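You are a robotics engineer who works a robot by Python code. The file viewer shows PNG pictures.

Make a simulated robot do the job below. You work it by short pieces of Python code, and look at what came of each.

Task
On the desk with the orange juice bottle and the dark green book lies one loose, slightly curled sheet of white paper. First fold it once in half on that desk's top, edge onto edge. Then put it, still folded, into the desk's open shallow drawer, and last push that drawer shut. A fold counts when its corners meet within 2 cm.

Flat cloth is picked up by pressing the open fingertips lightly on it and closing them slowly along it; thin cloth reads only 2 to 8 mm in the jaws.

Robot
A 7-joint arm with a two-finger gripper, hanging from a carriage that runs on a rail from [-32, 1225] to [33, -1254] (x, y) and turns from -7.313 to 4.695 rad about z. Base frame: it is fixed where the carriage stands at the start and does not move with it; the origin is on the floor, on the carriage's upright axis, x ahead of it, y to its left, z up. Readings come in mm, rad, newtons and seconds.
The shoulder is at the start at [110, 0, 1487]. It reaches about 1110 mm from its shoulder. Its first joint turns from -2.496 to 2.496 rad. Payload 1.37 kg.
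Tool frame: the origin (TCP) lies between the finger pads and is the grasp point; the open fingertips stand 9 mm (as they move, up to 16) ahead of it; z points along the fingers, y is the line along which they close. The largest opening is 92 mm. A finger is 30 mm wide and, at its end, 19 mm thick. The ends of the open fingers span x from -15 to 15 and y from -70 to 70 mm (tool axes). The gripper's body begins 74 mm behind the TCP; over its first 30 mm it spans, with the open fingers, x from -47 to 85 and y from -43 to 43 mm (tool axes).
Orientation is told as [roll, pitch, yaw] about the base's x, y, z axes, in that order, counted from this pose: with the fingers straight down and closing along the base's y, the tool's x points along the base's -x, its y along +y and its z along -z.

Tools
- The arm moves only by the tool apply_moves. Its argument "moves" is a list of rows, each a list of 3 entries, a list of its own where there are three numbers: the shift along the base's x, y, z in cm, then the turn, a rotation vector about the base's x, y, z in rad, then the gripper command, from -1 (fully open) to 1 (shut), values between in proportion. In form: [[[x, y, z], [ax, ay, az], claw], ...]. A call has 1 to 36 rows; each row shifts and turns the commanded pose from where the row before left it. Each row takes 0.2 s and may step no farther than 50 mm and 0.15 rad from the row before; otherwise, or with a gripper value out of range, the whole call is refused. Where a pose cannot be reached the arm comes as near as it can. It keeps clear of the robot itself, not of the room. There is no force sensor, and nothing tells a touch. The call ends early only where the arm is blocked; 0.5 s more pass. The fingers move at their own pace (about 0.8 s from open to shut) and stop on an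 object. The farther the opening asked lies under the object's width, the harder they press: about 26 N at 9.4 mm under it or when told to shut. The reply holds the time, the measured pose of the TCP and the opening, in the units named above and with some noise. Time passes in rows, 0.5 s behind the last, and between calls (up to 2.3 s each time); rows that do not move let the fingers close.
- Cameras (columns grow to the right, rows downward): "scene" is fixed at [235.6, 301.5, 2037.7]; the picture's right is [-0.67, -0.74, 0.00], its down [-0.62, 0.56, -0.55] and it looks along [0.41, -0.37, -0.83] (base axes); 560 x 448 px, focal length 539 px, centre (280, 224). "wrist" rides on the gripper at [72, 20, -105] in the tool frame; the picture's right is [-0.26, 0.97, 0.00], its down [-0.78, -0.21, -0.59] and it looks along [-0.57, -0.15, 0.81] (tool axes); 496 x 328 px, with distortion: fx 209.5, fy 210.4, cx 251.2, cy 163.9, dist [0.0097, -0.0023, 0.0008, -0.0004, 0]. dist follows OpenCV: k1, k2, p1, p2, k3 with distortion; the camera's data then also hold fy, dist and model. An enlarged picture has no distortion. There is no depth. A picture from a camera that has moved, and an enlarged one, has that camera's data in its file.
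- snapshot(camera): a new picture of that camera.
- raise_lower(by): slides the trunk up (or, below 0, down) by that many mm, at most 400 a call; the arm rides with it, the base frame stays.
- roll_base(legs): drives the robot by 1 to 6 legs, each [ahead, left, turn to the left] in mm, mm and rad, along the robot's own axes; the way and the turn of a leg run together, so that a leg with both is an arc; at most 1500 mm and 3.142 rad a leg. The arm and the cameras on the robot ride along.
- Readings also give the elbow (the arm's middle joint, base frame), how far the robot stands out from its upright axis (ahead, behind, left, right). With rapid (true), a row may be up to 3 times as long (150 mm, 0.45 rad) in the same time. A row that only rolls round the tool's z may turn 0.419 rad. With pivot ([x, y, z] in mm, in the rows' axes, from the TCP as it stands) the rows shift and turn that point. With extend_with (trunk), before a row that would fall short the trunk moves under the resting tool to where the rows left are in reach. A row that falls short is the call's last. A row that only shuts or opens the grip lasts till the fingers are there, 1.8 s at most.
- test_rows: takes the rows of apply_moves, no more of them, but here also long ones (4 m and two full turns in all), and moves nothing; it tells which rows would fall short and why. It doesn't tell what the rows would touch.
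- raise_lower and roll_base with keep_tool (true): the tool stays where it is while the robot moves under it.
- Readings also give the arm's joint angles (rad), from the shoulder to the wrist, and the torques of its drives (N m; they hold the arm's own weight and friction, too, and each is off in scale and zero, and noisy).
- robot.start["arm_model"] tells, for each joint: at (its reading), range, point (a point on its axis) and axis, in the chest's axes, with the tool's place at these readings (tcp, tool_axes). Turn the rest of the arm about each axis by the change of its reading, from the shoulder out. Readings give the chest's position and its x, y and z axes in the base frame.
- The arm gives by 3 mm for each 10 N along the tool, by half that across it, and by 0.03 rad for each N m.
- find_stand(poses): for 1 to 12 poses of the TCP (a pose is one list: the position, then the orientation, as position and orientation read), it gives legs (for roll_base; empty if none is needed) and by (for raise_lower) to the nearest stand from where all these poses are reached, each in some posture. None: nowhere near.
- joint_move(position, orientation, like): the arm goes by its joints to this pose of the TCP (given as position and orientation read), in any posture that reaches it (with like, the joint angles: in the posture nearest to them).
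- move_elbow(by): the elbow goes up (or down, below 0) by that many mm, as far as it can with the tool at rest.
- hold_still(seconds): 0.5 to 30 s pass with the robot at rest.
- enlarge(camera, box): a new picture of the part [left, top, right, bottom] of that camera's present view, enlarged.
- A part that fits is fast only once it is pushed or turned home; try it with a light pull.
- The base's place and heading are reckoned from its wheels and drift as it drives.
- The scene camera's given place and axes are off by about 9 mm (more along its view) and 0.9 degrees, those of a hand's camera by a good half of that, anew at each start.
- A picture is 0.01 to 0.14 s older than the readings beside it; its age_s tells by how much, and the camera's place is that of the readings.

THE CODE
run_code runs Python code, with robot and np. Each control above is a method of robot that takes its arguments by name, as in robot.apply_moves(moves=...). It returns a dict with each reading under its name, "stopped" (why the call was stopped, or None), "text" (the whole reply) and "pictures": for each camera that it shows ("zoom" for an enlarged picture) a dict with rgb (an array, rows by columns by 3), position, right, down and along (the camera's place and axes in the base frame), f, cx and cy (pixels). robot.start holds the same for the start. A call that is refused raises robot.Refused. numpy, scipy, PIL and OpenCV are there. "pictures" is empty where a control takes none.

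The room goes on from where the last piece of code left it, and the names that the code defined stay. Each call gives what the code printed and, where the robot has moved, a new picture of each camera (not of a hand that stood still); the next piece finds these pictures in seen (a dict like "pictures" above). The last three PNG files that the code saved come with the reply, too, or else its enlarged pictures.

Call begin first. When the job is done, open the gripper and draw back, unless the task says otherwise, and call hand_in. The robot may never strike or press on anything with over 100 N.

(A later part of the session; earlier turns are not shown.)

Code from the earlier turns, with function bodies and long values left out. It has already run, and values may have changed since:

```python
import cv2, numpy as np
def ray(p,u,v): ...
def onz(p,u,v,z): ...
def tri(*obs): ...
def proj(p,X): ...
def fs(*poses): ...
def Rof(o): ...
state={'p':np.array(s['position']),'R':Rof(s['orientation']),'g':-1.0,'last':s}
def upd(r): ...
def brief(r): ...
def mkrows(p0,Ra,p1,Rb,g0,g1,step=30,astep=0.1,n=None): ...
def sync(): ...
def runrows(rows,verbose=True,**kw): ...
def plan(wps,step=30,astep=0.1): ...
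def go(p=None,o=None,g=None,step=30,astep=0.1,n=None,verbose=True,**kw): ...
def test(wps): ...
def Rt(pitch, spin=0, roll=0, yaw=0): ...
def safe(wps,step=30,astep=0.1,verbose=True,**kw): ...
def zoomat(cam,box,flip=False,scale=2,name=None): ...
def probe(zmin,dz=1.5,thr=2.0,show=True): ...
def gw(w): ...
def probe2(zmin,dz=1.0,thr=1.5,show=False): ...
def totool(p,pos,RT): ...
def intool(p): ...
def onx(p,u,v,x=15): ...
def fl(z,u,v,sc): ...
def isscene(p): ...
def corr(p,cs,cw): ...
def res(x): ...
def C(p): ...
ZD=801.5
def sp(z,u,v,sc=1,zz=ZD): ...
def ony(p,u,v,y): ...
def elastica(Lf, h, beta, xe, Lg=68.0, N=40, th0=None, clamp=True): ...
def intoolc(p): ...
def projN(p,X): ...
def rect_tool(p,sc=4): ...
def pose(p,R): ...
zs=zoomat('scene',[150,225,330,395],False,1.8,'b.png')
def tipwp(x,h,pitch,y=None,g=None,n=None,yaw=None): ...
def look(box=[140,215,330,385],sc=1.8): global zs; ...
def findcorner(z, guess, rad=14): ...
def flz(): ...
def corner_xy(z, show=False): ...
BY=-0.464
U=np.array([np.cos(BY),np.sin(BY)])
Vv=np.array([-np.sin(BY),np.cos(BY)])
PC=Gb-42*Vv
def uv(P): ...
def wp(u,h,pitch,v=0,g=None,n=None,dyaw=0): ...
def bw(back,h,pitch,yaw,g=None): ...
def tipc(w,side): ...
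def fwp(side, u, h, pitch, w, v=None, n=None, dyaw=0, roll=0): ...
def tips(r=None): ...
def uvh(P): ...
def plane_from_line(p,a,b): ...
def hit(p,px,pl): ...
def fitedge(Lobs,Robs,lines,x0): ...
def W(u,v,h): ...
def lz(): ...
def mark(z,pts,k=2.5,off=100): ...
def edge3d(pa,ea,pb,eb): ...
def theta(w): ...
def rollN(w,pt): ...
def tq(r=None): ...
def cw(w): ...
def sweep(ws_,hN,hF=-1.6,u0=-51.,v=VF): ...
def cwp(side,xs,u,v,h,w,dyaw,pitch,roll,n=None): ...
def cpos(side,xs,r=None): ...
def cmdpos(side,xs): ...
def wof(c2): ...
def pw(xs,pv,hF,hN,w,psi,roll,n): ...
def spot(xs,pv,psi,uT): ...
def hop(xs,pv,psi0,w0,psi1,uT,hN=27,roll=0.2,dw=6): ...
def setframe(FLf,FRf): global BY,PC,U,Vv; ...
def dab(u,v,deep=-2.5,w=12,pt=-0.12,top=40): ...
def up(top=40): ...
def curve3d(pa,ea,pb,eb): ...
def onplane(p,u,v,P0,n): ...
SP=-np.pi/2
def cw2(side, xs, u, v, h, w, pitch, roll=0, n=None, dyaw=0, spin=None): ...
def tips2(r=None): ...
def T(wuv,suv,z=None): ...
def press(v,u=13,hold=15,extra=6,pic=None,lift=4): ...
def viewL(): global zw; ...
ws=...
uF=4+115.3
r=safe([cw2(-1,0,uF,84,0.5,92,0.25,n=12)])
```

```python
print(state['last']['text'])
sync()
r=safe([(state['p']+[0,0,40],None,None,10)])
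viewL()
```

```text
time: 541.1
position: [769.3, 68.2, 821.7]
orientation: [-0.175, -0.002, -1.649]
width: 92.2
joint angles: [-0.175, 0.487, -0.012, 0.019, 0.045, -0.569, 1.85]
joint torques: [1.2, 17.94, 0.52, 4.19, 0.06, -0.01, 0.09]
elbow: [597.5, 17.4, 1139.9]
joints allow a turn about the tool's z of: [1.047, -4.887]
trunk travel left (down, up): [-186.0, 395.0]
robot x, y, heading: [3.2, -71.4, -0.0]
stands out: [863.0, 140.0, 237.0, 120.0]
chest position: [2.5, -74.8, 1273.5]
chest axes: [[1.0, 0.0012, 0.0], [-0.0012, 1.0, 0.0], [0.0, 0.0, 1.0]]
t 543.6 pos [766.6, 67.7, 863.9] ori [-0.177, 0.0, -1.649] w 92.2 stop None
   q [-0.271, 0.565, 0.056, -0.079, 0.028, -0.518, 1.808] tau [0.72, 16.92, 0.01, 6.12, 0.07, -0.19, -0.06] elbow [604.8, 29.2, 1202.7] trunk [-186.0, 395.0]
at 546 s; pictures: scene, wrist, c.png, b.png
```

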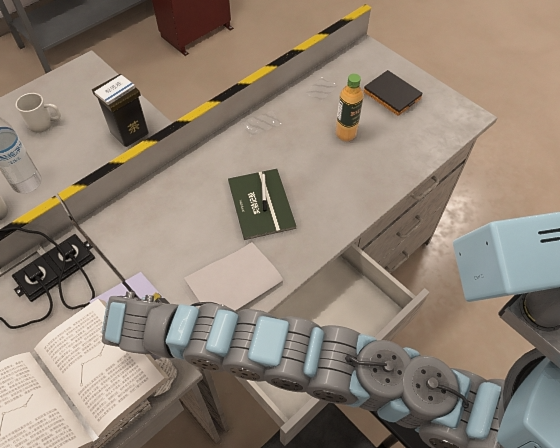

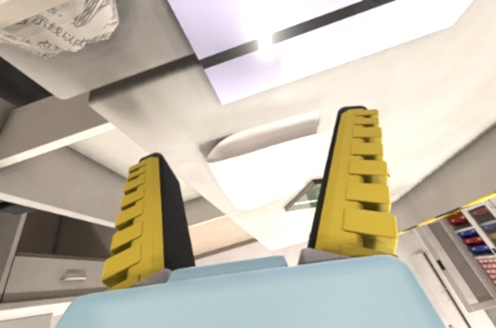

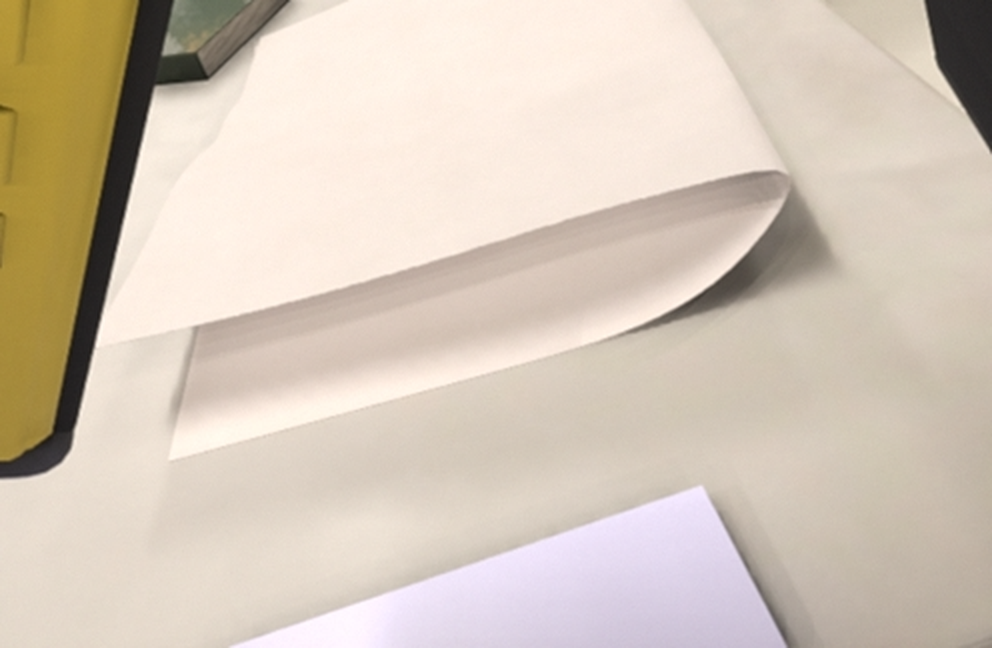

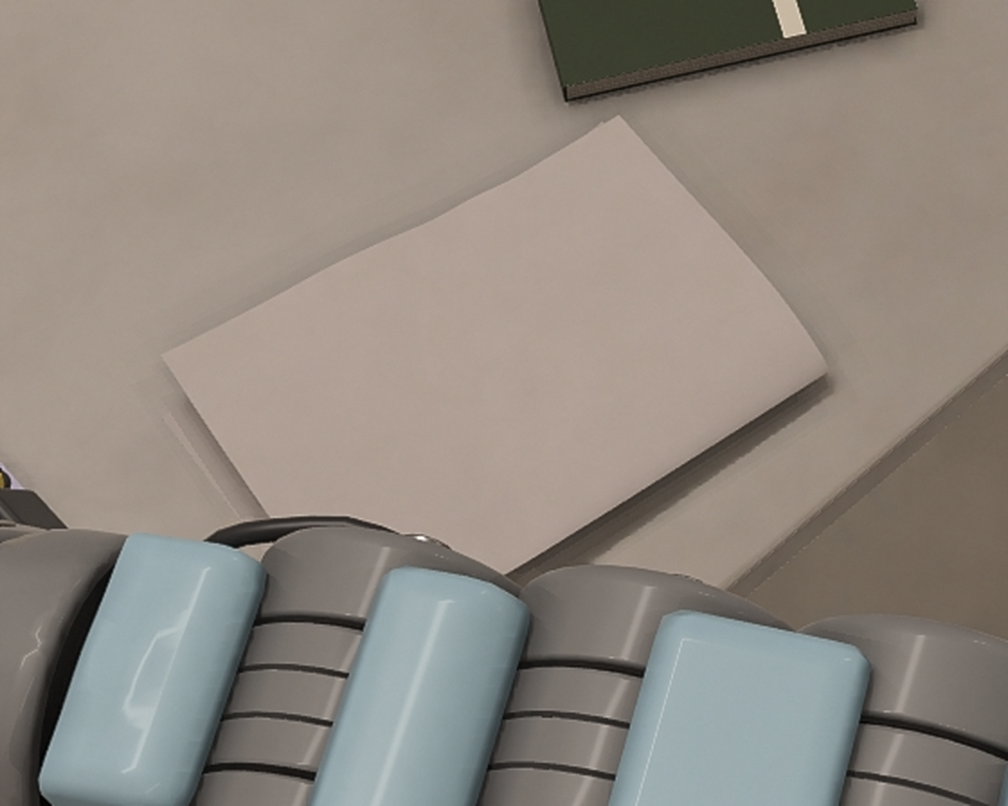

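```python
from scipy.optimize import minimize
import os,time
print(os.cpu_count())
try:
    import numba;print('numba')
except Exception as e: print('no numba')
try:
    import jax;print('jax')
except Exception as e: print('no jax')
try:
    import torch;print('torch')
except Exception as e: print('no torch')
import shutil;print(shutil.which('gcc'),shutil.which('cc'))
def sim2(open0=87,Lg=71,kb=1,kt=1,n=10):
    l=148.5/n
    def geo(x):
        a=x[1:]
        # from the fold: a[:n] lower directions, a[n:] flap directions
        B=np.cumsum(np.c_[np.cos(a[:n]),np.sin(a[:n])]*l,0)+[0,x[0]*20];Tt=np.cumsum(np.c_[np.cos(a[n:]),np.sin(a[n:])]*l,0)+[0,x[0]*20]
        return B,Tt
    def E(x):
        a=x[1:];B,Tt=geo(x);wt=np.ones(n);wt[-1]=.5
        e=0.5/l*(kb*np.sum(np.diff(a[:n])**2)+kt*np.sum(np.diff(a[n:])**2)+(a[n]-a[0]-np.radians(open0))**2)
        e+=l/Lg**3*(x[0]*20+wt@B[:,1]+wt@Tt[:,1])
        z=np.r_[x[0]*20,B[:,1],Tt[:,1]];e+=0.002*np.sum(np.minimum(z,0)**2)
        return e*1000
    x=np.r_[0.5,np.zeros(n),np.full(n,0.3)]
    r=minimize(E,x,method='BFGS');B,Tt=geo(r.x)
    return dict(fold=round(r.x[0]*20,1),lowtip=B[-1].round(1),flaptip=Tt[-1].round(1),maxh=Tt[:,1].max().round(1),open=round(np.degrees(r.x[n+1]-r.x[1])),a0=round(np.degrees(r.x[1])))
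for Lg in (68,72,76):
  for op in (80,87,95):
    print(Lg,op,'\n  both',sim2(op,Lg),'\n  top rigid',sim2(op,Lg,1,200),'\n  bottom rigid',sim2(op,Lg,200,1))
```

```text
2
no numba
no jax
no torch
None None
68 80 
  both {'fold': np.float64(11.0), 'lowtip': array([146.3,  -0. ]), 'flaptip': array([142.9,  -0. ]), 'maxh': np.float64(23.4), 'open': 60, 'a0': -28} 
  top rigid {'fold': np.float64(28.0), 'lowtip': array([136.6,  -0. ]), 'flaptip': array([145.8,  -0. ]), 'maxh': np.float64(25.3), 'open': 52, 'a0': -63} 
  bottom rigid {'fold': np.float64(0.0), 'lowtip': array([148.5,  -0. ]), 'flaptip': array([135.2,  -0. ]), 'maxh': np.float64(25.1), 'open': 55, 'a0': 0}
68 87 
  both {'fold': np.float64(12.5), 'lowtip': array([145.8,  -0. ]), 'flaptip': array([141.6,  -0. ]), 'maxh': np.float64(26.2), 'open': 66, 'a0': -31} 
  top rigid {'fold': np.float64(31.6), 'lowtip': array([133.4,  -0. ]), 'flaptip': array([145.1,  -0. ]), 'maxh': np.float64(28.5), 'open': 58, 'a0': -70} 
  bottom rigid {'fold': np.float64(0.0), 'lowtip': array([148.5,  -0. ]), 'flaptip': array([132.9,   6.9]), 'maxh': np.float64(29.5), 'open': 62, 'a0': 0}
68 95 
  both {'fold': np.float64(14.1), 'lowtip': array([145.1,  -0. ]), 'flaptip': array([139.9,  -0. ]), 'maxh': np.float64(29.3), 'open': 72, 'a0': -35} 
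  top rigid {'fold': np.float64(-0.2), 'lowtip': array([133.2,   1.1]), 'flaptip': array([-148.5,   -0. ]), 'maxh': np.float64(0.1), 'open': 120, 'a0': 59} 
  bottom rigid {'fold': np.float64(0.0), 'lowtip': array([148.5,  -0. ]), 'flaptip': array([129.3,  31.6]), 'maxh': np.float64(39.7), 'open': 72, 'a0': 0}
72 80 
  both {'fold': np.float64(12.0), 'lowtip': array([146.1,  -0. ]), 'flaptip': array([142.4,  -0. ]), 'maxh': np.float64(24.8), 'open': 61, 'a0': -29} 
  top rigid {'fold': np.float64(25.4), 'lowtip': array([139.1,  -0. ]), 'flaptip': array([148.5,  24. ]), 'maxh': np.float64(25.4), 'open': 55, 'a0': -55} 
  bottom rigid {'fold': np.float64(0.0), 'lowtip': array([148.5,  -0. ]), 'flaptip': array([135.6,  20.8]), 'maxh': np.float64(31.8), 'open': 59, 'a0': 0}
72 87 
  both {'fold': np.float64(13.4), 'lowtip': array([145.5,  -0. ]), 'flaptip': array([141.,  -0.]), 'maxh': np.float64(27.5), 'open': 67, 'a0': -32} 
  top rigid {'fold': np.float64(23.9), 'lowtip': array([140.1,  -0. ]), 'flaptip': array([146.4,  48.6]), 'maxh': np.float64(48.6), 'open': 62, 'a0': -52} 
  bottom rigid {'fold': np.float64(0.0), 'lowtip': array([148.5,  -0. ]), 'flaptip': array([130.1,  44.7]), 'maxh': np.float64(44.9), 'open': 67, 'a0': 0}
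72 95 
  both {'fold': np.float64(15.0), 'lowtip': array([144.8,  -0. ]), 'flaptip': array([139.2,  -0. ]), 'maxh': np.float64(30.6), 'open': 74, 'a0': -36} 
  top rigid {'fold': np.float64(-0.1), 'lowtip': array([132.4,  36.5]), 'flaptip': array([-148.5,   -0. ]), 'maxh': np.float64(0.0), 'open': 115, 'a0': 64} 
  bottom rigid {'fold': np.float64(-0.0), 'lowtip': array([148.5,  -0. ]), 'flaptip': array([109.6,  87.4]), 'maxh': np.float64(87.4), 'open': 80, 'a0': 0}
76 80 
  both {'fold': np.float64(12.7), 'lowtip': array([145.9,  -0. ]), 'flaptip': array([141.9,  -0. ]), 'maxh': np.float64(25.9), 'open': 62, 'a0': -30} 
  top rigid {'fold': np.float64(0.8), 'lowtip': array([148.5,  -0. ]), 'flaptip': array([ 53. , 139.5]), 'maxh': np.float64(139.5), 'open': 72, 'a0': -3} 
  bottom rigid {'fold': np.float64(0.0), 'lowtip': array([148.5,  -0. ]), 'flaptip': array([129.8,  54.3]), 'maxh': np.float64(54.3), 'open': 63, 'a0': 0}
76 87 
  both {'fold': np.float64(14.1), 'lowtip': array([145.3,  -0. ]), 'flaptip': array([140.5,  -0. ]), 'maxh': np.float64(28.6), 'open': 68, 'a0': -33} 
  top rigid {'fold': np.float64(-0.1), 'lowtip': array([148.5,  -0. ]), 'flaptip': array([ 12.2, 147.9]), 'maxh': np.float64(147.9), 'open': 85, 'a0': 0} 
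  bottom rigid {'fold': np.float64(-0.0), 'lowtip': array([148.5,  -0. ]), 'flaptip': array([112.4,  87.4]), 'maxh': np.float64(87.4), 'open': 73, 'a0': 0}
76 95 
  both {'fold': np.float64(14.4), 'lowtip': array([145.2,  -0. ]), 'flaptip': array([140.2,  11.8]), 'maxh': np.float64(33.6), 'open': 75, 'a0': -34} 
  top rigid {'fold': np.float64(-0.1), 'lowtip': array([148.5,  -0. ]), 'flaptip': array([-36. , 143.9]), 'maxh': np.float64(143.9), 'open': 100, 'a0': 4} 
  bottom rigid {'fold': np.float64(-0.1), 'lowtip': array([148.5,  -0. ]), 'flaptip': array([-119.7,   75.8]), 'maxh': np.float64(75.8), 'open': 110, 'a0': 0}
at 546 s; pictures: none, as the robot has not moved
```

```python
def sim2(open0=81,Lg=72,kb=1,kt=1,n=10,sb=0,st=0):
    l=148.5/n
    KT=np.full(n-1,float(kt));KT[0]=1 if st else kt
    rb=np.zeros(n-1);rb[0]=np.radians(sb);rt=np.zeros(n-1);rt[0]=-np.radians(st)
    def geo(x):
        a=x[1:]
        B=np.cumsum(np.c_[np.cos(a[:n]),np.sin(a[:n])]*l,0)+[0,x[0]*20];Tt=np.cumsum(np.c_[np.cos(a[n:]),np.sin(a[n:])]*l,0)+[0,x[0]*20]
        return B,Tt
    def E(x):
        a=x[1:];B,Tt=geo(x);wt=np.ones(n);wt[-1]=.5
        e=0.5/l*(kb*np.sum((np.diff(a[:n])-rb)**2)+np.sum(KT*(np.diff(a[n:])-rt)**2)+(a[n]-a[0]-np.radians(open0))**2)
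        e+=l/Lg**3*(x[0]*20+wt@B[:,1]+wt@Tt[:,1])
        z=np.r_[x[0]*20,B[:,1],Tt[:,1]];e+=0.002*np.sum(np.minimum(z,0)**2)
        return e*1000
    x=np.r_[0.5,np.zeros(n),np.full(n,0.3)]
    r=minimize(E,x,method='BFGS');B,Tt=geo(r.x)
    return 'fold %.0f maxh %.0f du %.1f tip h %.1f'%(r.x[0]*20,Tt[:,1].max(),Tt[-1,0]-B[-1,0],Tt[-1,1])
for s in (1e-3,10,20,40,60,95):
    print(s,'k+1: flex',sim2(st=s),'| stiff',sim2(kt=200,st=s))
for s in (5,10,20,40,60,95):
    print(s,'k-1: flex',sim2(sb=s),'| stiff',sim2(kt=200,sb=s))
```

```text
0.001 k+1: flex fold 12 maxh 25 du -3.8 tip h -0.0 | stiff fold 21 maxh 24 du 4.5 tip h -0.0
10 k+1: flex fold 10 maxh 23 du -4.7 tip h -0.0 | stiff fold 17 maxh 22 du 2.0 tip h -0.0
20 k+1: flex fold 8 maxh 21 du -5.7 tip h -0.0 | stiff fold 14 maxh 21 du -0.2 tip h -0.0
40 k+1: flex fold 4 maxh 18 du -7.5 tip h -0.0 | stiff fold 7 maxh 18 du -4.7 tip h -0.0
60 k+1: flex fold 2 maxh 15 du -9.7 tip h -0.0 | stiff fold 3 maxh 16 du -8.7 tip h -0.0
95 k+1: flex fold -0 maxh 15 du -13.8 tip h -0.0 | stiff fold -0 maxh 15 du -14.5 tip h -0.1
5 k-1: flex fold 13 maxh 24 du -2.5 tip h -0.0 | stiff fold 27 maxh 26 du 10.3 tip h 10.6
10 k-1: flex fold 13 maxh 23 du -1.3 tip h -0.0 | stiff fold 28 maxh 25 du 9.8 tip h -0.0
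20 k-1: flex fold 14 maxh 21 du 1.1 tip h -0.0 | stiff fold 25 maxh 22 du 9.4 tip h -0.0
40 k-1: flex fold 15 maxh 17 du 5.4 tip h -0.0 | stiff fold 20 maxh 18 du 9.5 tip h -0.0
60 k-1: flex fold 15 maxh 15 du 9.2 tip h -0.0 | stiff fold 16 maxh 15 du 10.5 tip h -0.0
95 k-1: flex fold 15 maxh 11 du 14.8 tip h -0.0 | stiff fold 15 maxh 13 du 14.2 tip h -0.1
at 546 s; pictures: none, as the robot has not moved
```

```python
ws=[((770,130,905),Rt(-0.2,SP,roll=-0.2),gw(40)),cw2(1,0,54,70,50,40,-0.3),cw2(1,0,54,70,32,40,-0.3,n=3),cw2(1,0,47,70,8,40,-0.3,n=6),cw2(1,0,47,70,2,40,-0.3,n=2)]
r=safe(ws)
if r:
    lg=probe2(state['p'][2]-8,show=True);print(tips2())
    zw=zoomat('wrist',[80,30,420,255],True,2,'c.png')
```

```text
t 552.1 pos [776.6, 52.3, 829.4] ori [0.294, 0.001, -1.652] w 40.7 stop None
   q [0.62, 0.632, -0.639, -0.161, 0.148, -0.271, 2.239] tau [0.56, 10.71, 3.45, 5.41, -0.38, 0.14, -0.01] elbow [536.3, -17.1, 1200.5] trunk [-190.0, 391.0]
[825.4 827.   10.1   4.7   4.6] 40.7
[824.4 826.5  10.6   4.4   4.2] 40.7
[823.4 825.1  10.4   5.    4.1] 40.7
[822.4 824.6  10.3   3.1   4. ] 40.7
[821.4 824.4   8.    2.2   4.1] 40.7
[array([45.8, 67.9,  0.2]), array([98.9, 67.9, 16.2])]
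at 555 s; pictures: scene, wrist, c.png
```

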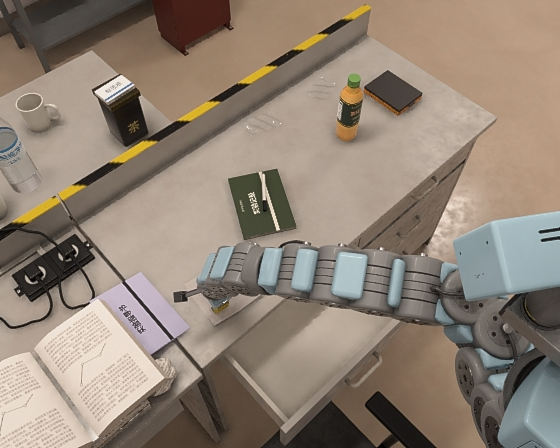

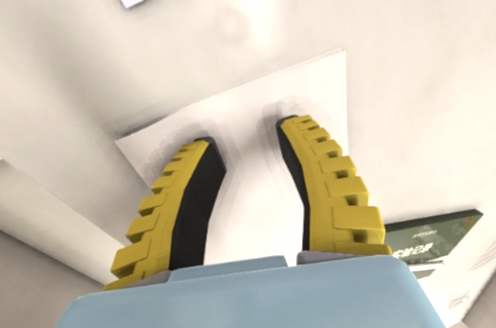

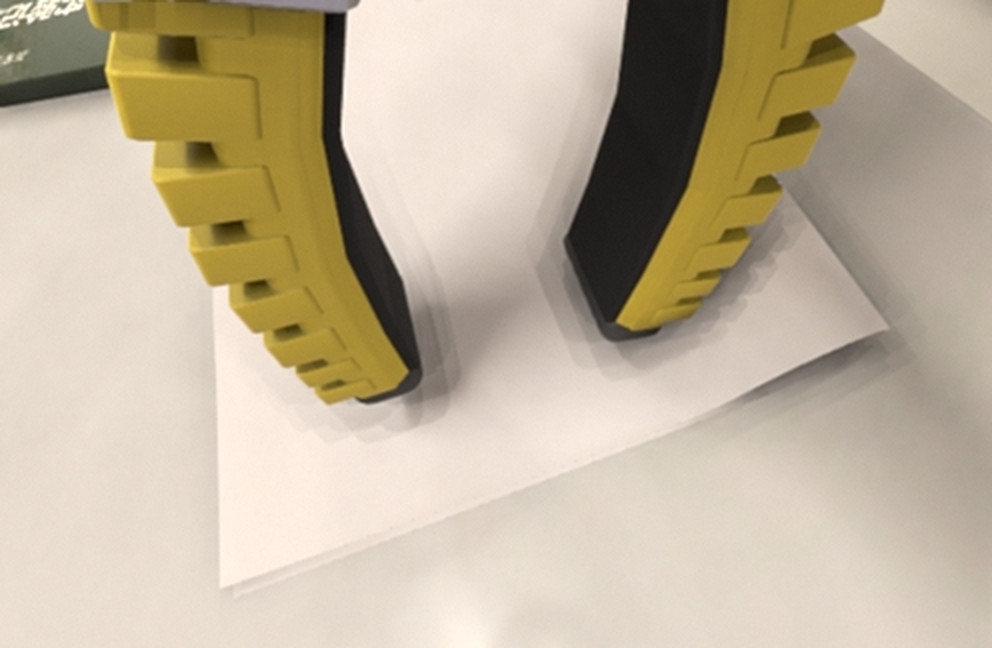

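```python
def shift(du,dv=0,dz=0,n=6,g=None):
    d=np.r_[du*U+dv*Vv,dz]
    return safe([(state['p']+d,None,g,n)])
r=shift(-12,n=8);print(tips2())
zw=zoomat('wrist',[80,30,420,255],True,2,'c.png')
```

```text
NOT RUN: would fall short: row 7 (row 7: joint 2, 3 at its end (1 is at the shoulder); short by 3.0 mm and 0.0 rad; another posture of the arm reaches the last pose; with extend_with the robot looks for a place from which the rows are in reach)
[array([45.8, 67.9,  0.2]), array([98.9, 67.9, 16.2])]
at 555 s; pictures: scene, wrist, c.png
```

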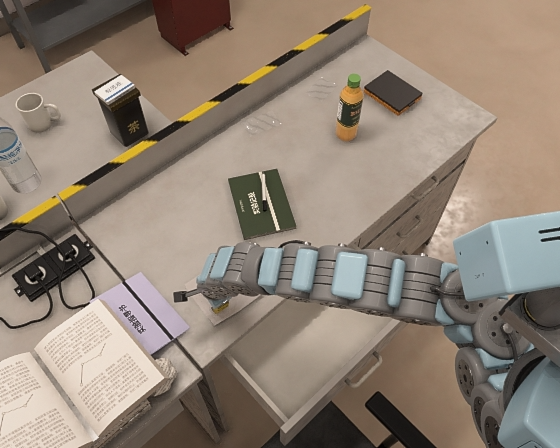

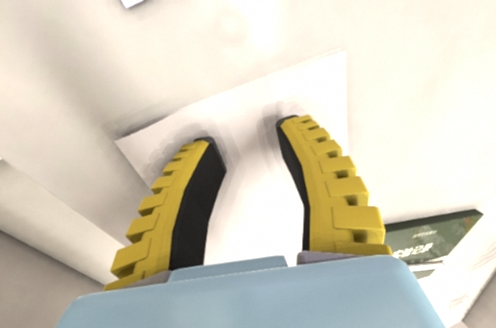

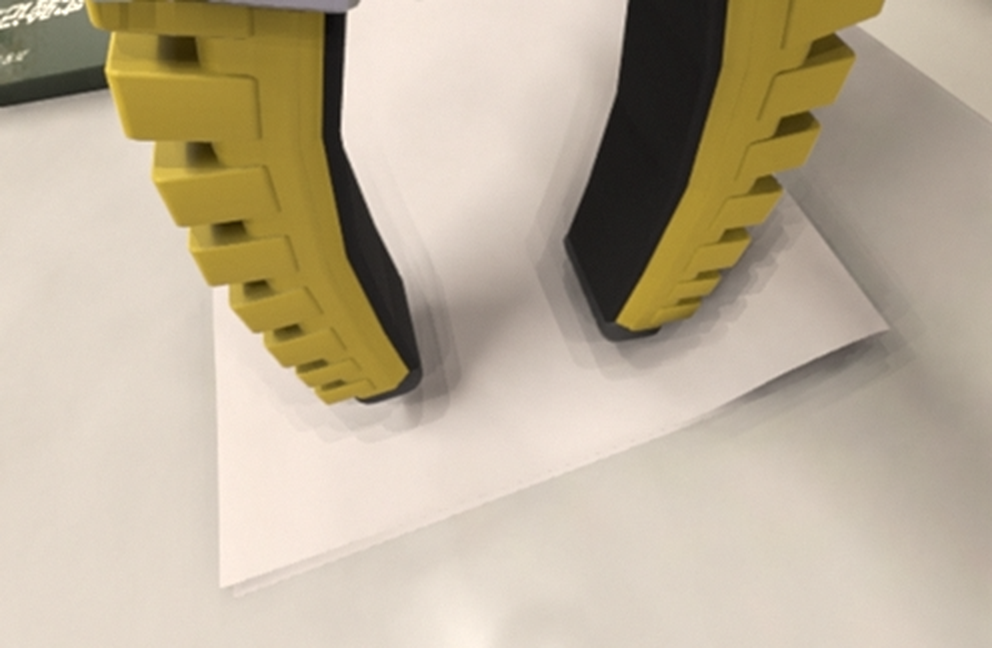

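```python
r=safe([cw2(1,0,47,70,8,40,-0.3,n=2),cw2(1,0,54,70,32,40,-0.3,n=5),cw2(1,0,54,70,65,40,-0.3,n=3)])
def fixelbow(by=60,el=-120):
    g=state['g']
    if by:
        r=upd(robot.raise_lower(by=by,keep_tool=True));brief(r)
    r=upd(robot.move_elbow(by=el));brief(r)
    sync();state['g']=g
if r: fixelbow(80,-150)
```

```text
NOT RUN: would fall short: row 8, 10 (row 8: joint 2, 3 at its end (1 is at the shoulder); short by 12.0 mm and 0.0 rad; another posture of the arm reaches the last pose; with extend_with the robot looks for a place from which the rows are in reach)
at 555 s; pictures: scene, wrist
```

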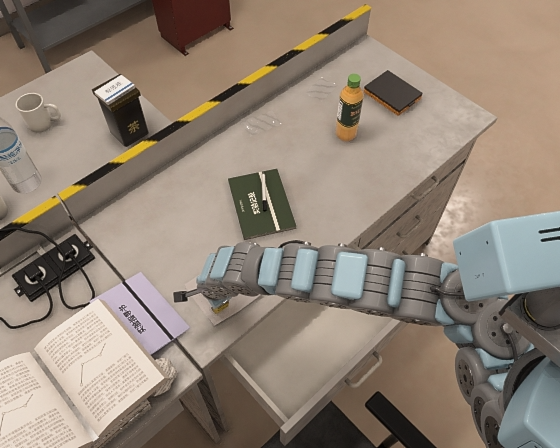

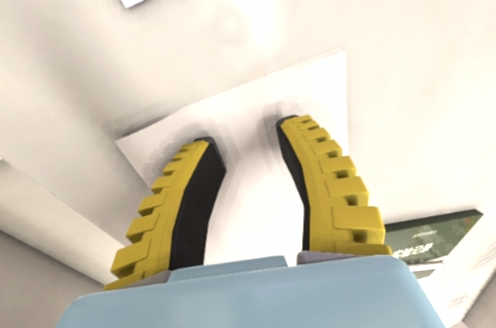

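```python
r=safe([cw2(1,0,47,70,8,40,-0.3,n=2),cw2(1,0,52,70,20,40,-0.3,n=3)])
if r:
    g=state['g'];r=upd(robot.raise_lower(by=45));brief(r);sync();state['g']=g
    fixelbow(70,-150)
```

```text
t 556.6 pos [781.6, 50.7, 846.7] ori [0.297, 0.0, -1.652] w 40.7 stop None
   q [0.59, 0.649, -0.625, -0.169, 0.213, -0.267, 2.199] tau [0.52, 10.63, 4.9, 5.12, -0.27, 0.56, 0.06] elbow [539.2, -17.9, 1220.3] trunk [-199.0, 382.0]
t 557.8 pos [781.7, 50.4, 892.1] ori [0.295, 0.001, -1.655] w 40.7 stop None
   q [0.593, 0.644, -0.625, -0.168, 0.197, -0.269, 2.208] tau [1.14, 9.65, 4.23, 4.06, -0.24, 0.29, 0.03] elbow [542.1, -15.9, 1264.4] trunk [-244.0, 337.0]
t 559.6 pos [782.2, 51.8, 891.5] ori [0.296, 0.0, -1.653] w 40.7 stop None
   q [0.426, 0.588, -0.496, -0.201, -0.028, -0.215, 2.25] tau [1.18, 12.19, 2.08, 4.31, -0.24, 0.29, 0.06] elbow [558.3, -6.6, 1291.4] trunk [-314.0, 267.0]
t 563.0 pos [782.3, 52.0, 891.2] ori [0.294, 0.002, -1.651] w 40.7 stop None
   q [0.524, 0.264, -0.527, 0.173, -0.759, -0.49, 1.876] tau [0.42, 11.65, -8.0, 5.06, -0.31, 0.43, 0.07] elbow [486.2, 11.7, 1137.7] trunk [-314.0, 267.0]
at 563 s; pictures: scene, wrist
```

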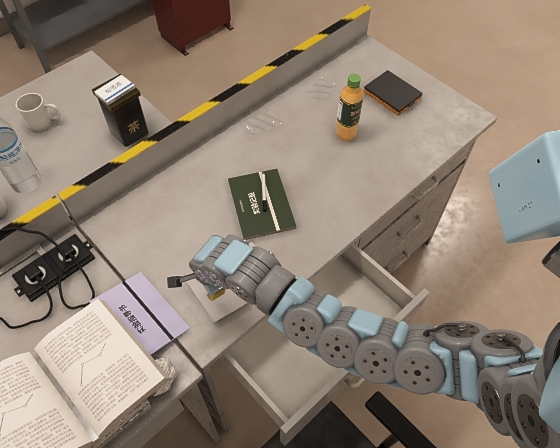

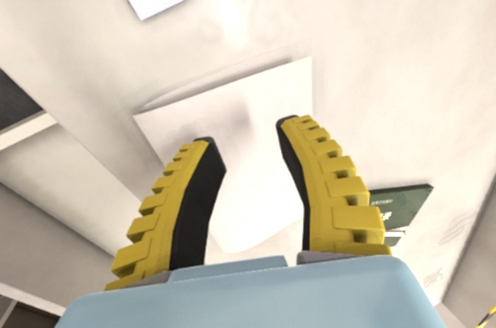

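```python
def trunk(by):
    g=state['g'];r=upd(robot.raise_lower(by=by,keep_tool=True));brief(r);sync();state['g']=g
trunk(-130)
ws=[cw2(1,0,54,70,50,40,-0.3),cw2(1,0,54,70,32,40,-0.3,n=3),cw2(1,0,47,70,8,40,-0.3,n=6),cw2(1,0,47,70,2,40,-0.3,n=2)]
print(test(ws+[cw2(1,0,25,70,-2,40,-0.3)]))
r=safe(ws)
if r:
    lg=probe2(state['p'][2]-8,show=True);print(tips2())
    zw=zoomat('wrist',[80,30,420,255],True,2,'c.png')
    r=shift(-12,n=8);print(tips2())
    zw=zoomat('wrist',[80,30,420,255],True,2,'d.png')
```

```text
t 565.7 pos [781.4, 50.3, 891.6] ori [0.295, 0.001, -1.652] w 40.7 stop None
   q [0.531, 0.298, -0.609, 0.229, -0.815, -0.597, 1.81] tau [0.3, 10.98, -7.31, 4.69, -0.12, 0.33, 0.05] elbow [491.5, 19.6, 1079.6] trunk [-184.0, 397.0]
every row is in reach
t 568.3 pos [778.4, 52.5, 827.2] ori [0.3, -0.001, -1.65] w 40.7 stop None
   q [0.349, 0.26, -0.49, 0.265, -0.768, -0.571, 1.747] tau [0.46, 13.14, -7.08, 4.9, -0.15, 0.38, 0.06] elbow [478.8, 37.5, 1029.9] trunk [-184.0, 397.0]
[825.4 826.9  12.9   4.4  -6.9] 40.7
[824.4 824.3  10.1   2.7  -5.4] 40.7
[823.4 823.6  10.3   2.4  -5.6] 40.4
[822.4 823.3   7.1  -0.5  -5.2] 40.4
[array([47.7, 70.7, -1.1]), array([100.4,  70.7,  15.3])]
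t 572.5 pos [768.0, 53.5, 823.9] ori [0.303, -0.002, -1.651] w 40.4 stop None
   q [0.326, 0.243, -0.496, 0.286, -0.815, -0.576, 1.707] tau [0.53, 5.74, -4.99, -1.1, -0.03, -1.53, 0.09] elbow [470.0, 49.1, 1023.3] trunk [-184.0, 397.0]
[array([36.4, 70.3, -0.5]), array([89. , 70.4, 16. ])]
at 572 s; pictures: scene, wrist, c.png, d.png
```

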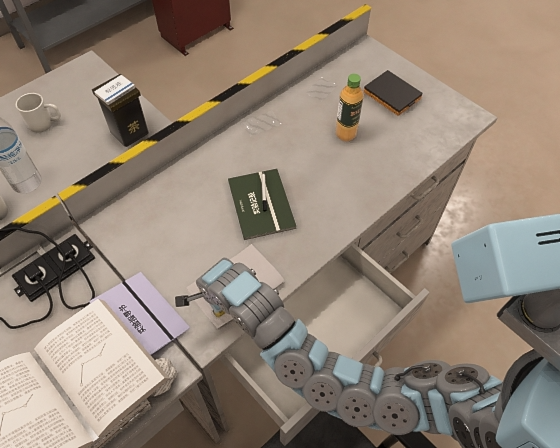

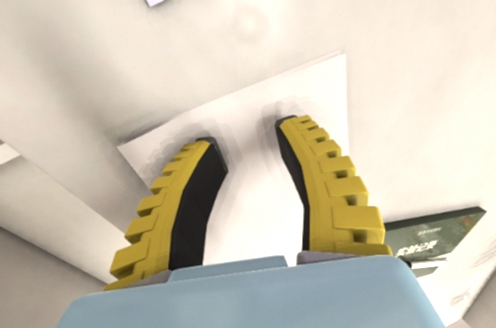

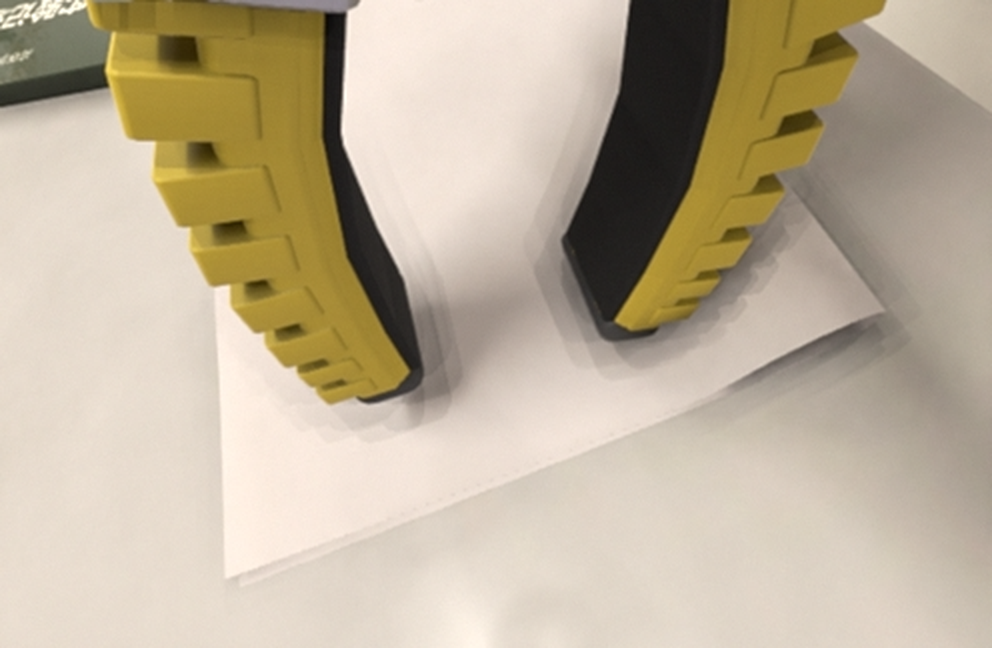

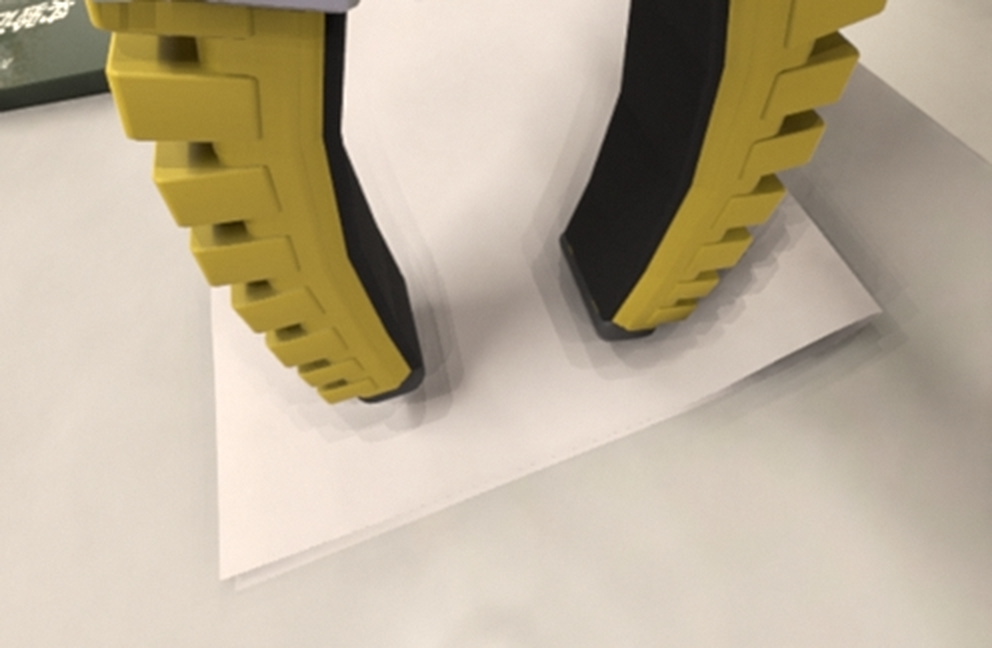

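```python
r=safe([cw2(1,0,36,70,8,40,-0.3,n=3),cw2(1,0,43,70,32,40,-0.3,n=5),cw2(1,0,43,70,65,40,-0.3,n=3)],verbose=False)
PC=PC-11*U
cen=PC+74*U;print(cen)
Ra=Rt(0,0,yaw=BY)
ws=[((cen[0],cen[1],880),Ra,-1),((cen[0],cen[1],840),Ra,-1),((cen[0],cen[1],816),Ra,-1,6)]
print(test(ws+[((762,-8,809),Rt(0,0,yaw=0.5),-1),((762,-8,809),Rt(0,0,yaw=np.pi/2),-1),((772,0,809),Rt(0,0,yaw=np.pi/2),-1)]))
r=safe(ws)
if r:
    lg=probe2(806,show=True)
```

```text
[765.3 -16.9]
every row is in reach
t 580.3 pos [764.5, -16.0, 815.3] ori [0.004, 0.002, -0.085] w 91.5 stop None
   q [0.667, 0.475, -0.501, 0.012, -0.119, -0.515, 0.421] tau [1.24, 12.03, -1.51, 5.18, -0.09, 0.02, 0.04] elbow [554.8, -88.9, 1123.3] trunk [-184.0, 397.0]
[815.  815.4  11.9   5.2  -1.6] 91.5
[814.  814.   12.3   5.6  -2.2] 91.5
[813.  812.8  12.1   4.9  -1.9] 91.5
[812.  810.3  12.    5.3  -2.2] 91.5
[811.  810.4  12.1   5.3  -1.9] 91.5
[810.  809.9   9.2   2.1  -1.1] 91.5
at 583 s; pictures: scene, wrist
```

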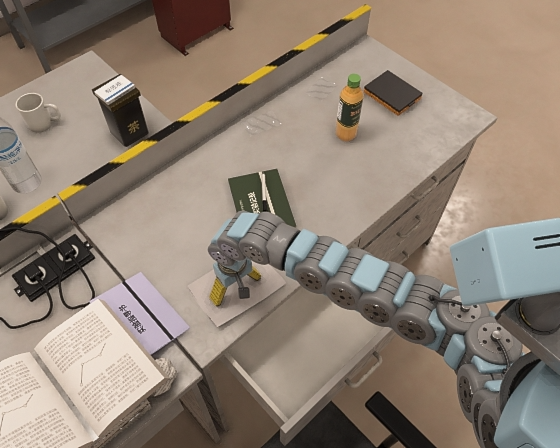

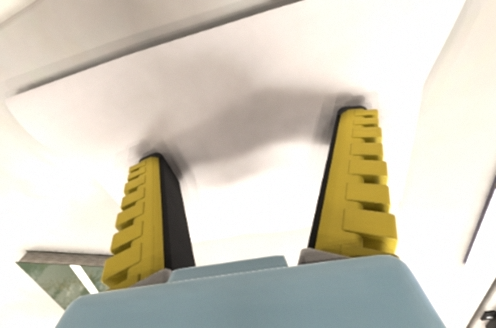

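```python
z=state['p'][2]-0.3
r=safe([((762,-8,z),Rt(0,0,yaw=0.15),-1,5),((762,-8,z),Rt(0,0,yaw=0.8),-1,10)])
look([150,205,320,365])
```

```text
t 586.4 pos [763.1, -7.6, 811.6] ori [0.001, -0.001, 0.796] w 91.5 stop None
   q [0.649, 0.501, -0.503, -0.021, -0.056, -0.483, -0.431] tau [1.04, 9.43, -0.18, 2.36, 0.09, -0.4, -0.02] elbow [559.3, -82.7, 1139.1] trunk [-178.0, 403.0]
at 586 s; pictures: scene, wrist, b.png
```

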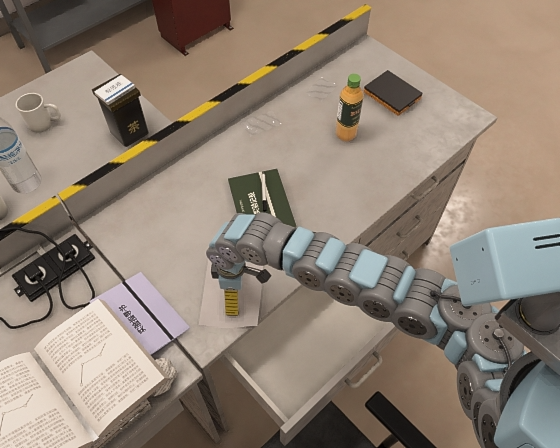

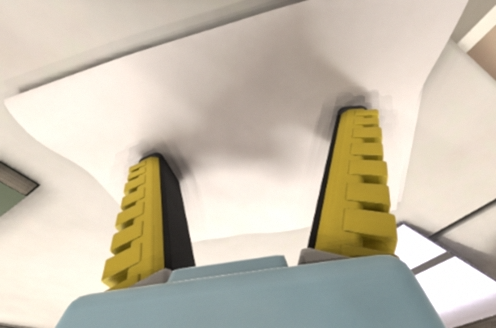

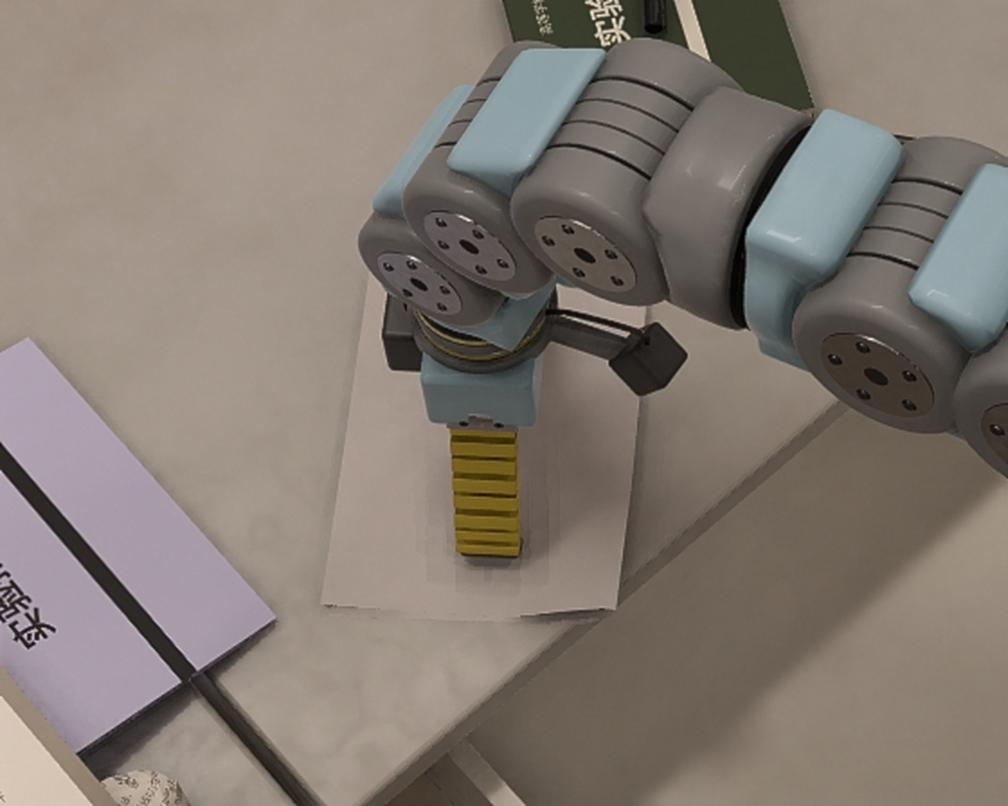

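```python
r=safe([((765,-12,z),Rt(0,0,yaw=np.pi/2),-1,12),((772,-25,z),Rt(0,0,yaw=np.pi/2),-1,5)])
look([150,205,320,365])
```

```text
t 590.3 pos [770.7, -23.3, 810.5] ori [0.0, 0.001, 1.572] w 92.2 stop None
   q [0.623, 0.506, -0.469, -0.026, -0.042, -0.48, -1.248] tau [1.17, 7.59, 0.79, -1.86, -0.5, -0.37, -0.03] elbow [565.9, -93.0, 1140.7] trunk [-178.0, 403.0]
at 590 s; pictures: scene, wrist, b.png
```

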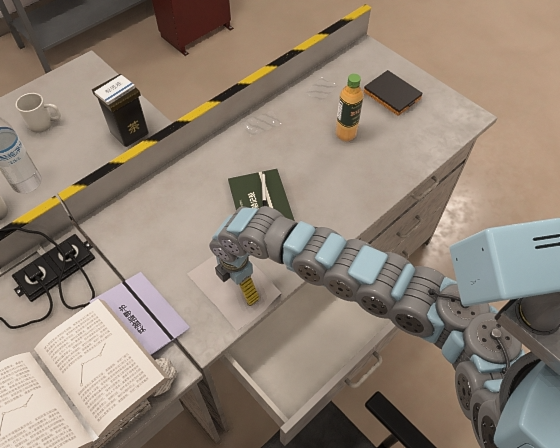

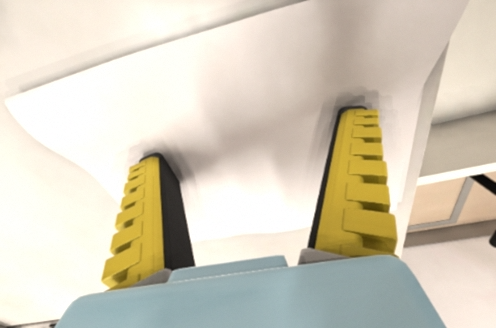

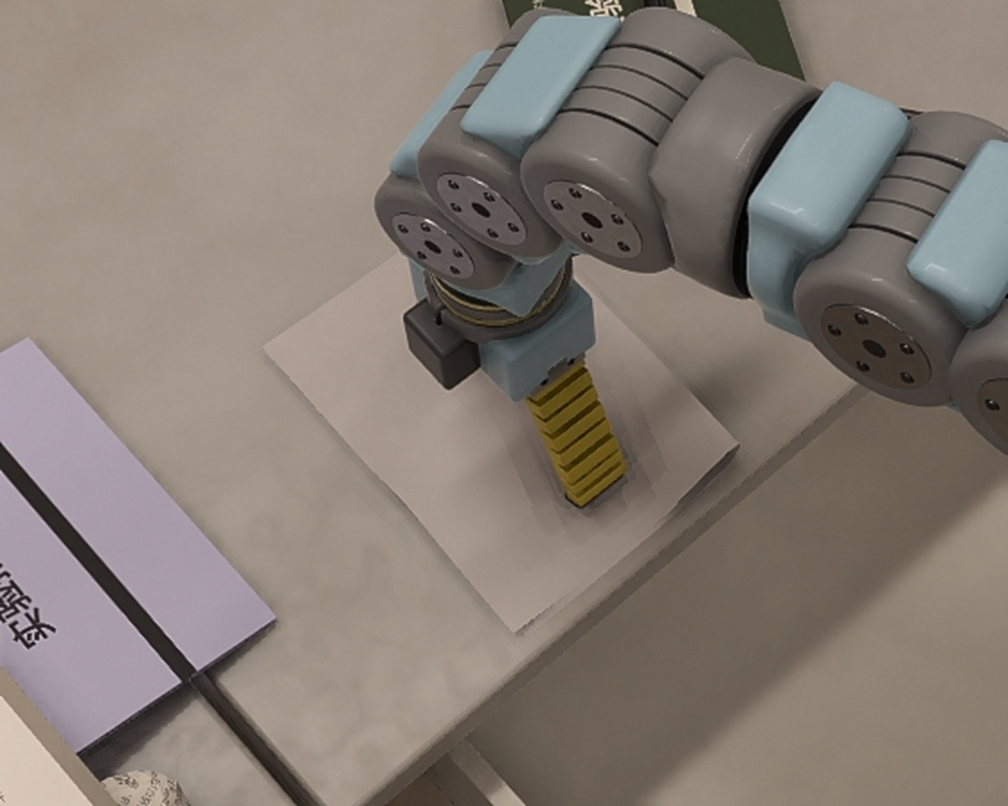

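```python
r=safe([((772,-25,850),None,-1,10),((765,-25,880),None,-1,2)])
fixelbow(0,-100)
```

```text
t 593.1 pos [764.2, -23.6, 880.1] ori [0.0, 0.003, 1.57] w 91.3 stop None
   q [0.737, 0.529, -0.545, 0.01, 0.012, -0.539, -1.213] tau [0.59, 11.08, -0.19, 4.96, 0.0, -0.01, 0.02] elbow [555.4, -102.3, 1173.9] trunk [-178.0, 403.0]
t 594.9 pos [764.4, -23.6, 880.4] ori [0.0, 0.003, 1.572] w 91.7 stop None
   q [0.52, 0.38, -0.45, 0.199, -0.382, -0.686, -1.419] tau [0.53, 13.02, -4.29, 4.85, 0.09, -0.07, 0.03] elbow [543.2, -57.7, 1099.8] trunk [-178.0, 403.0]
at 595 s; pictures: scene, wrist
```

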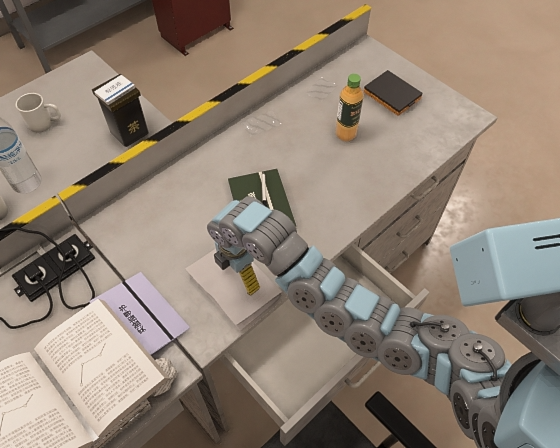

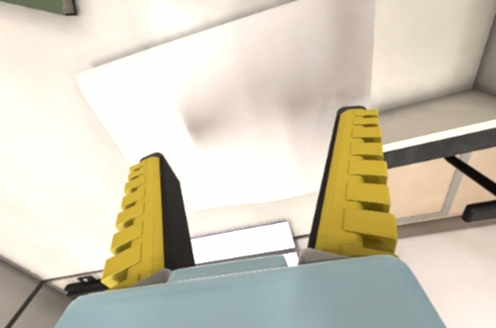

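```python
Rv=Rt(-0.55,0)
ws=[((700,-25,890),Rt(-0.2,0.5),-1),((600,-20,870),Rv,-1),((600,-20,845),Rv,-1)]
print(test(ws));print(fs(pose((600,-20,845),Rv)))
r=safe(ws)
if r:
    zw=zoomat('wrist',[150,70,380,222],True,2,'c.png')
    look([170,225,300,345])
```

```text
every row is in reach
([], 0.0)
t 599.2 pos [599.9, -16.2, 844.7] ori [0.006, -0.55, -0.005] w 91.7 stop None
   q [-0.229, 0.082, -0.585, 0.632, -1.173, -0.541, -0.67] tau [0.5, 10.16, -0.78, 0.9, 0.94, 0.75, -0.01] elbow [298.2, 120.0, 1008.0] trunk [-184.0, 397.0]
at 599 s; pictures: scene, wrist, c.png, b.png
```

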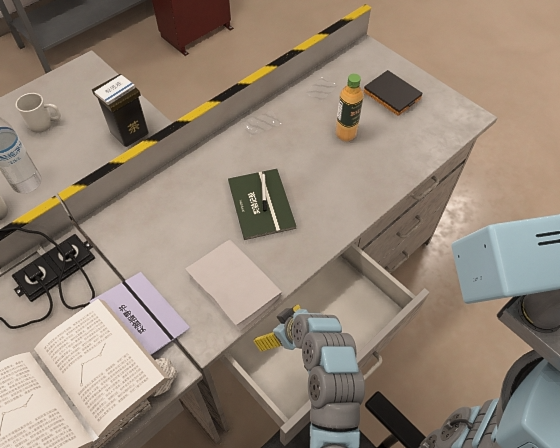

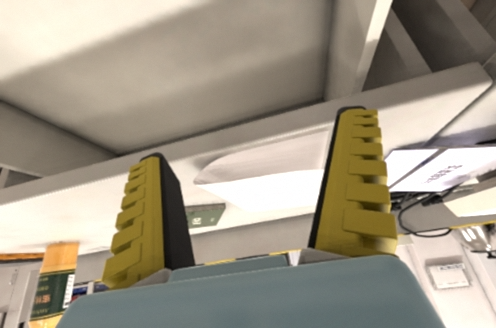

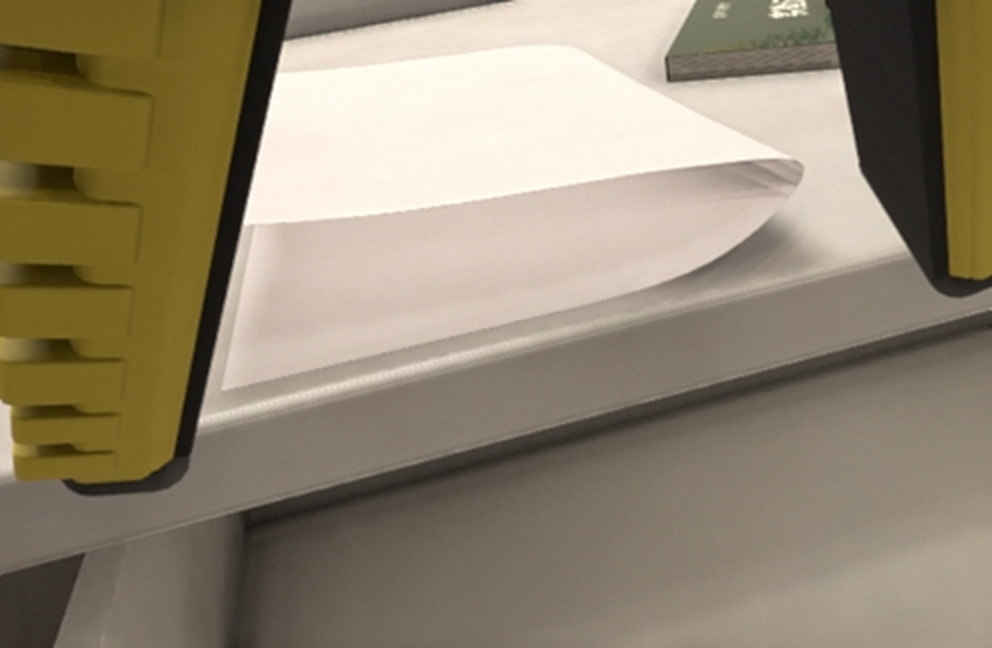

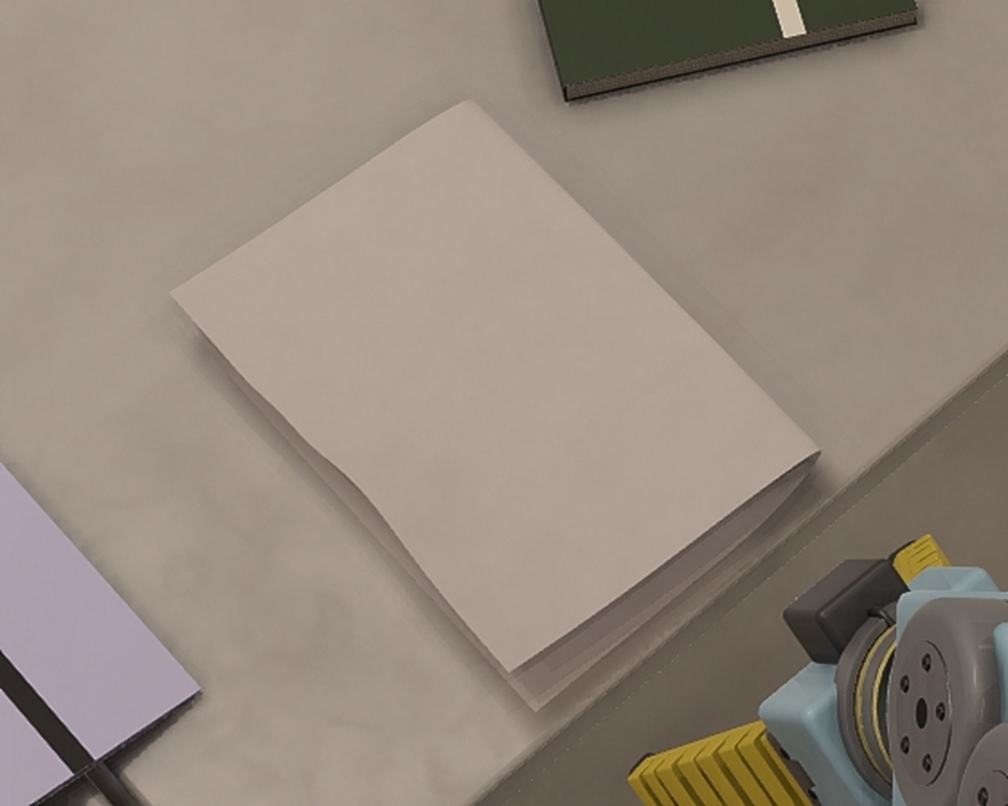

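```python
a=T((222,389),(537,712));c=T((803,168),(820,455))
print('lowerL',a,'foldL',c,sep='\n')
print('lowerL on desk',sp(zs,537,712,1.8),onz(C(zw),*fl(zw,222,389,2),ZD))
print('foldR',sp(zs,472,100,1.8,ZD+14),'flapR',sp(zs,170,293,1.8,ZD+10))
for h in (25,30,35,40): 
    P=sp(zs,511,671,1.8,ZD+h);q=proj(C(zw),P);print(h,P,(496-q[0])*2,(zw['rgb'].shape[0]-q[1])*2)
```

```text
lowerL
(array([670.4,  50.4, 801.8]), [0.4, 0.4])
foldL
(array([670.9, -88.4, 824.1]), [1.2, 1.2])
lowerL on desk [670.3  50.7 801.5] [671.4  50.2 801.5]
foldR [882.4 -89.1 815.5] flapR [893.1  51.5 811.5]
25 [679.7  53.1 826.5] 180.85501332842387 276.040345386365
30 [677.9  54.1 831.5] 167.53141733145503 259.4156754222183
35 [676.   55.2 836.5] 153.67652911153198 242.12807948349672
40 [674.2  56.2 841.5] 139.25792343016246 224.13709860637698
at 599 s; pictures: none, as the robot has not moved
```

```python
setframe((671,-98),(881,-93));print(PC,U,BY)
VP=76;PT=0.62;WP=58
ws=[((620,0,890),Rt(-0.3,0),-1),cw2(-1,0,185,VP,70,WP,0.3),cw2(-1,0,185,VP,45,WP,PT),cw2(-1,0,178,VP,14,WP,PT,n=6)]
for w in ws: print(w[0])
print(test(ws+[cw2(-1,0,138,VP,0,WP,PT),cw2(-1,0,138,VP,-1,WP,0),cw2(-1,0,138,VP,-1,80,0),cw2(-1,0,105,VP,-1,85,0)]))
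r=safe(ws)
if r:
    print(tips2())
    zw=zoomat('wrist',[100,40,420,252],True,2,'c.png')
```

```text
[776.  -95.5] [-0.  1.] 1.5946013529799665
(620, 0, 890)
[696.4  54.3 896.8]
[696.2  62.1 881.3]
[696.4  55.1 850.3]
would fall short: row 2, 3, 4, 5, 6, 7, 8, 9 (row 2: joint 3, 6 at its end (1 is at the shoulder); short by 33.0 mm and 0.14 rad; another posture of the arm reaches the last pose; with extend_with the robot looks for a place from which the rows are in reach)
NOT RUN: would fall short: row 7, 8 (row 7: joint 3, 6 at its end (1 is at the shoulder); short by 16.0 mm and 0.07 rad; another posture of the arm reaches the last pose; with extend_with the robot looks for a place from which the rows are in reach)
at 599 s; pictures: scene, wrist
```

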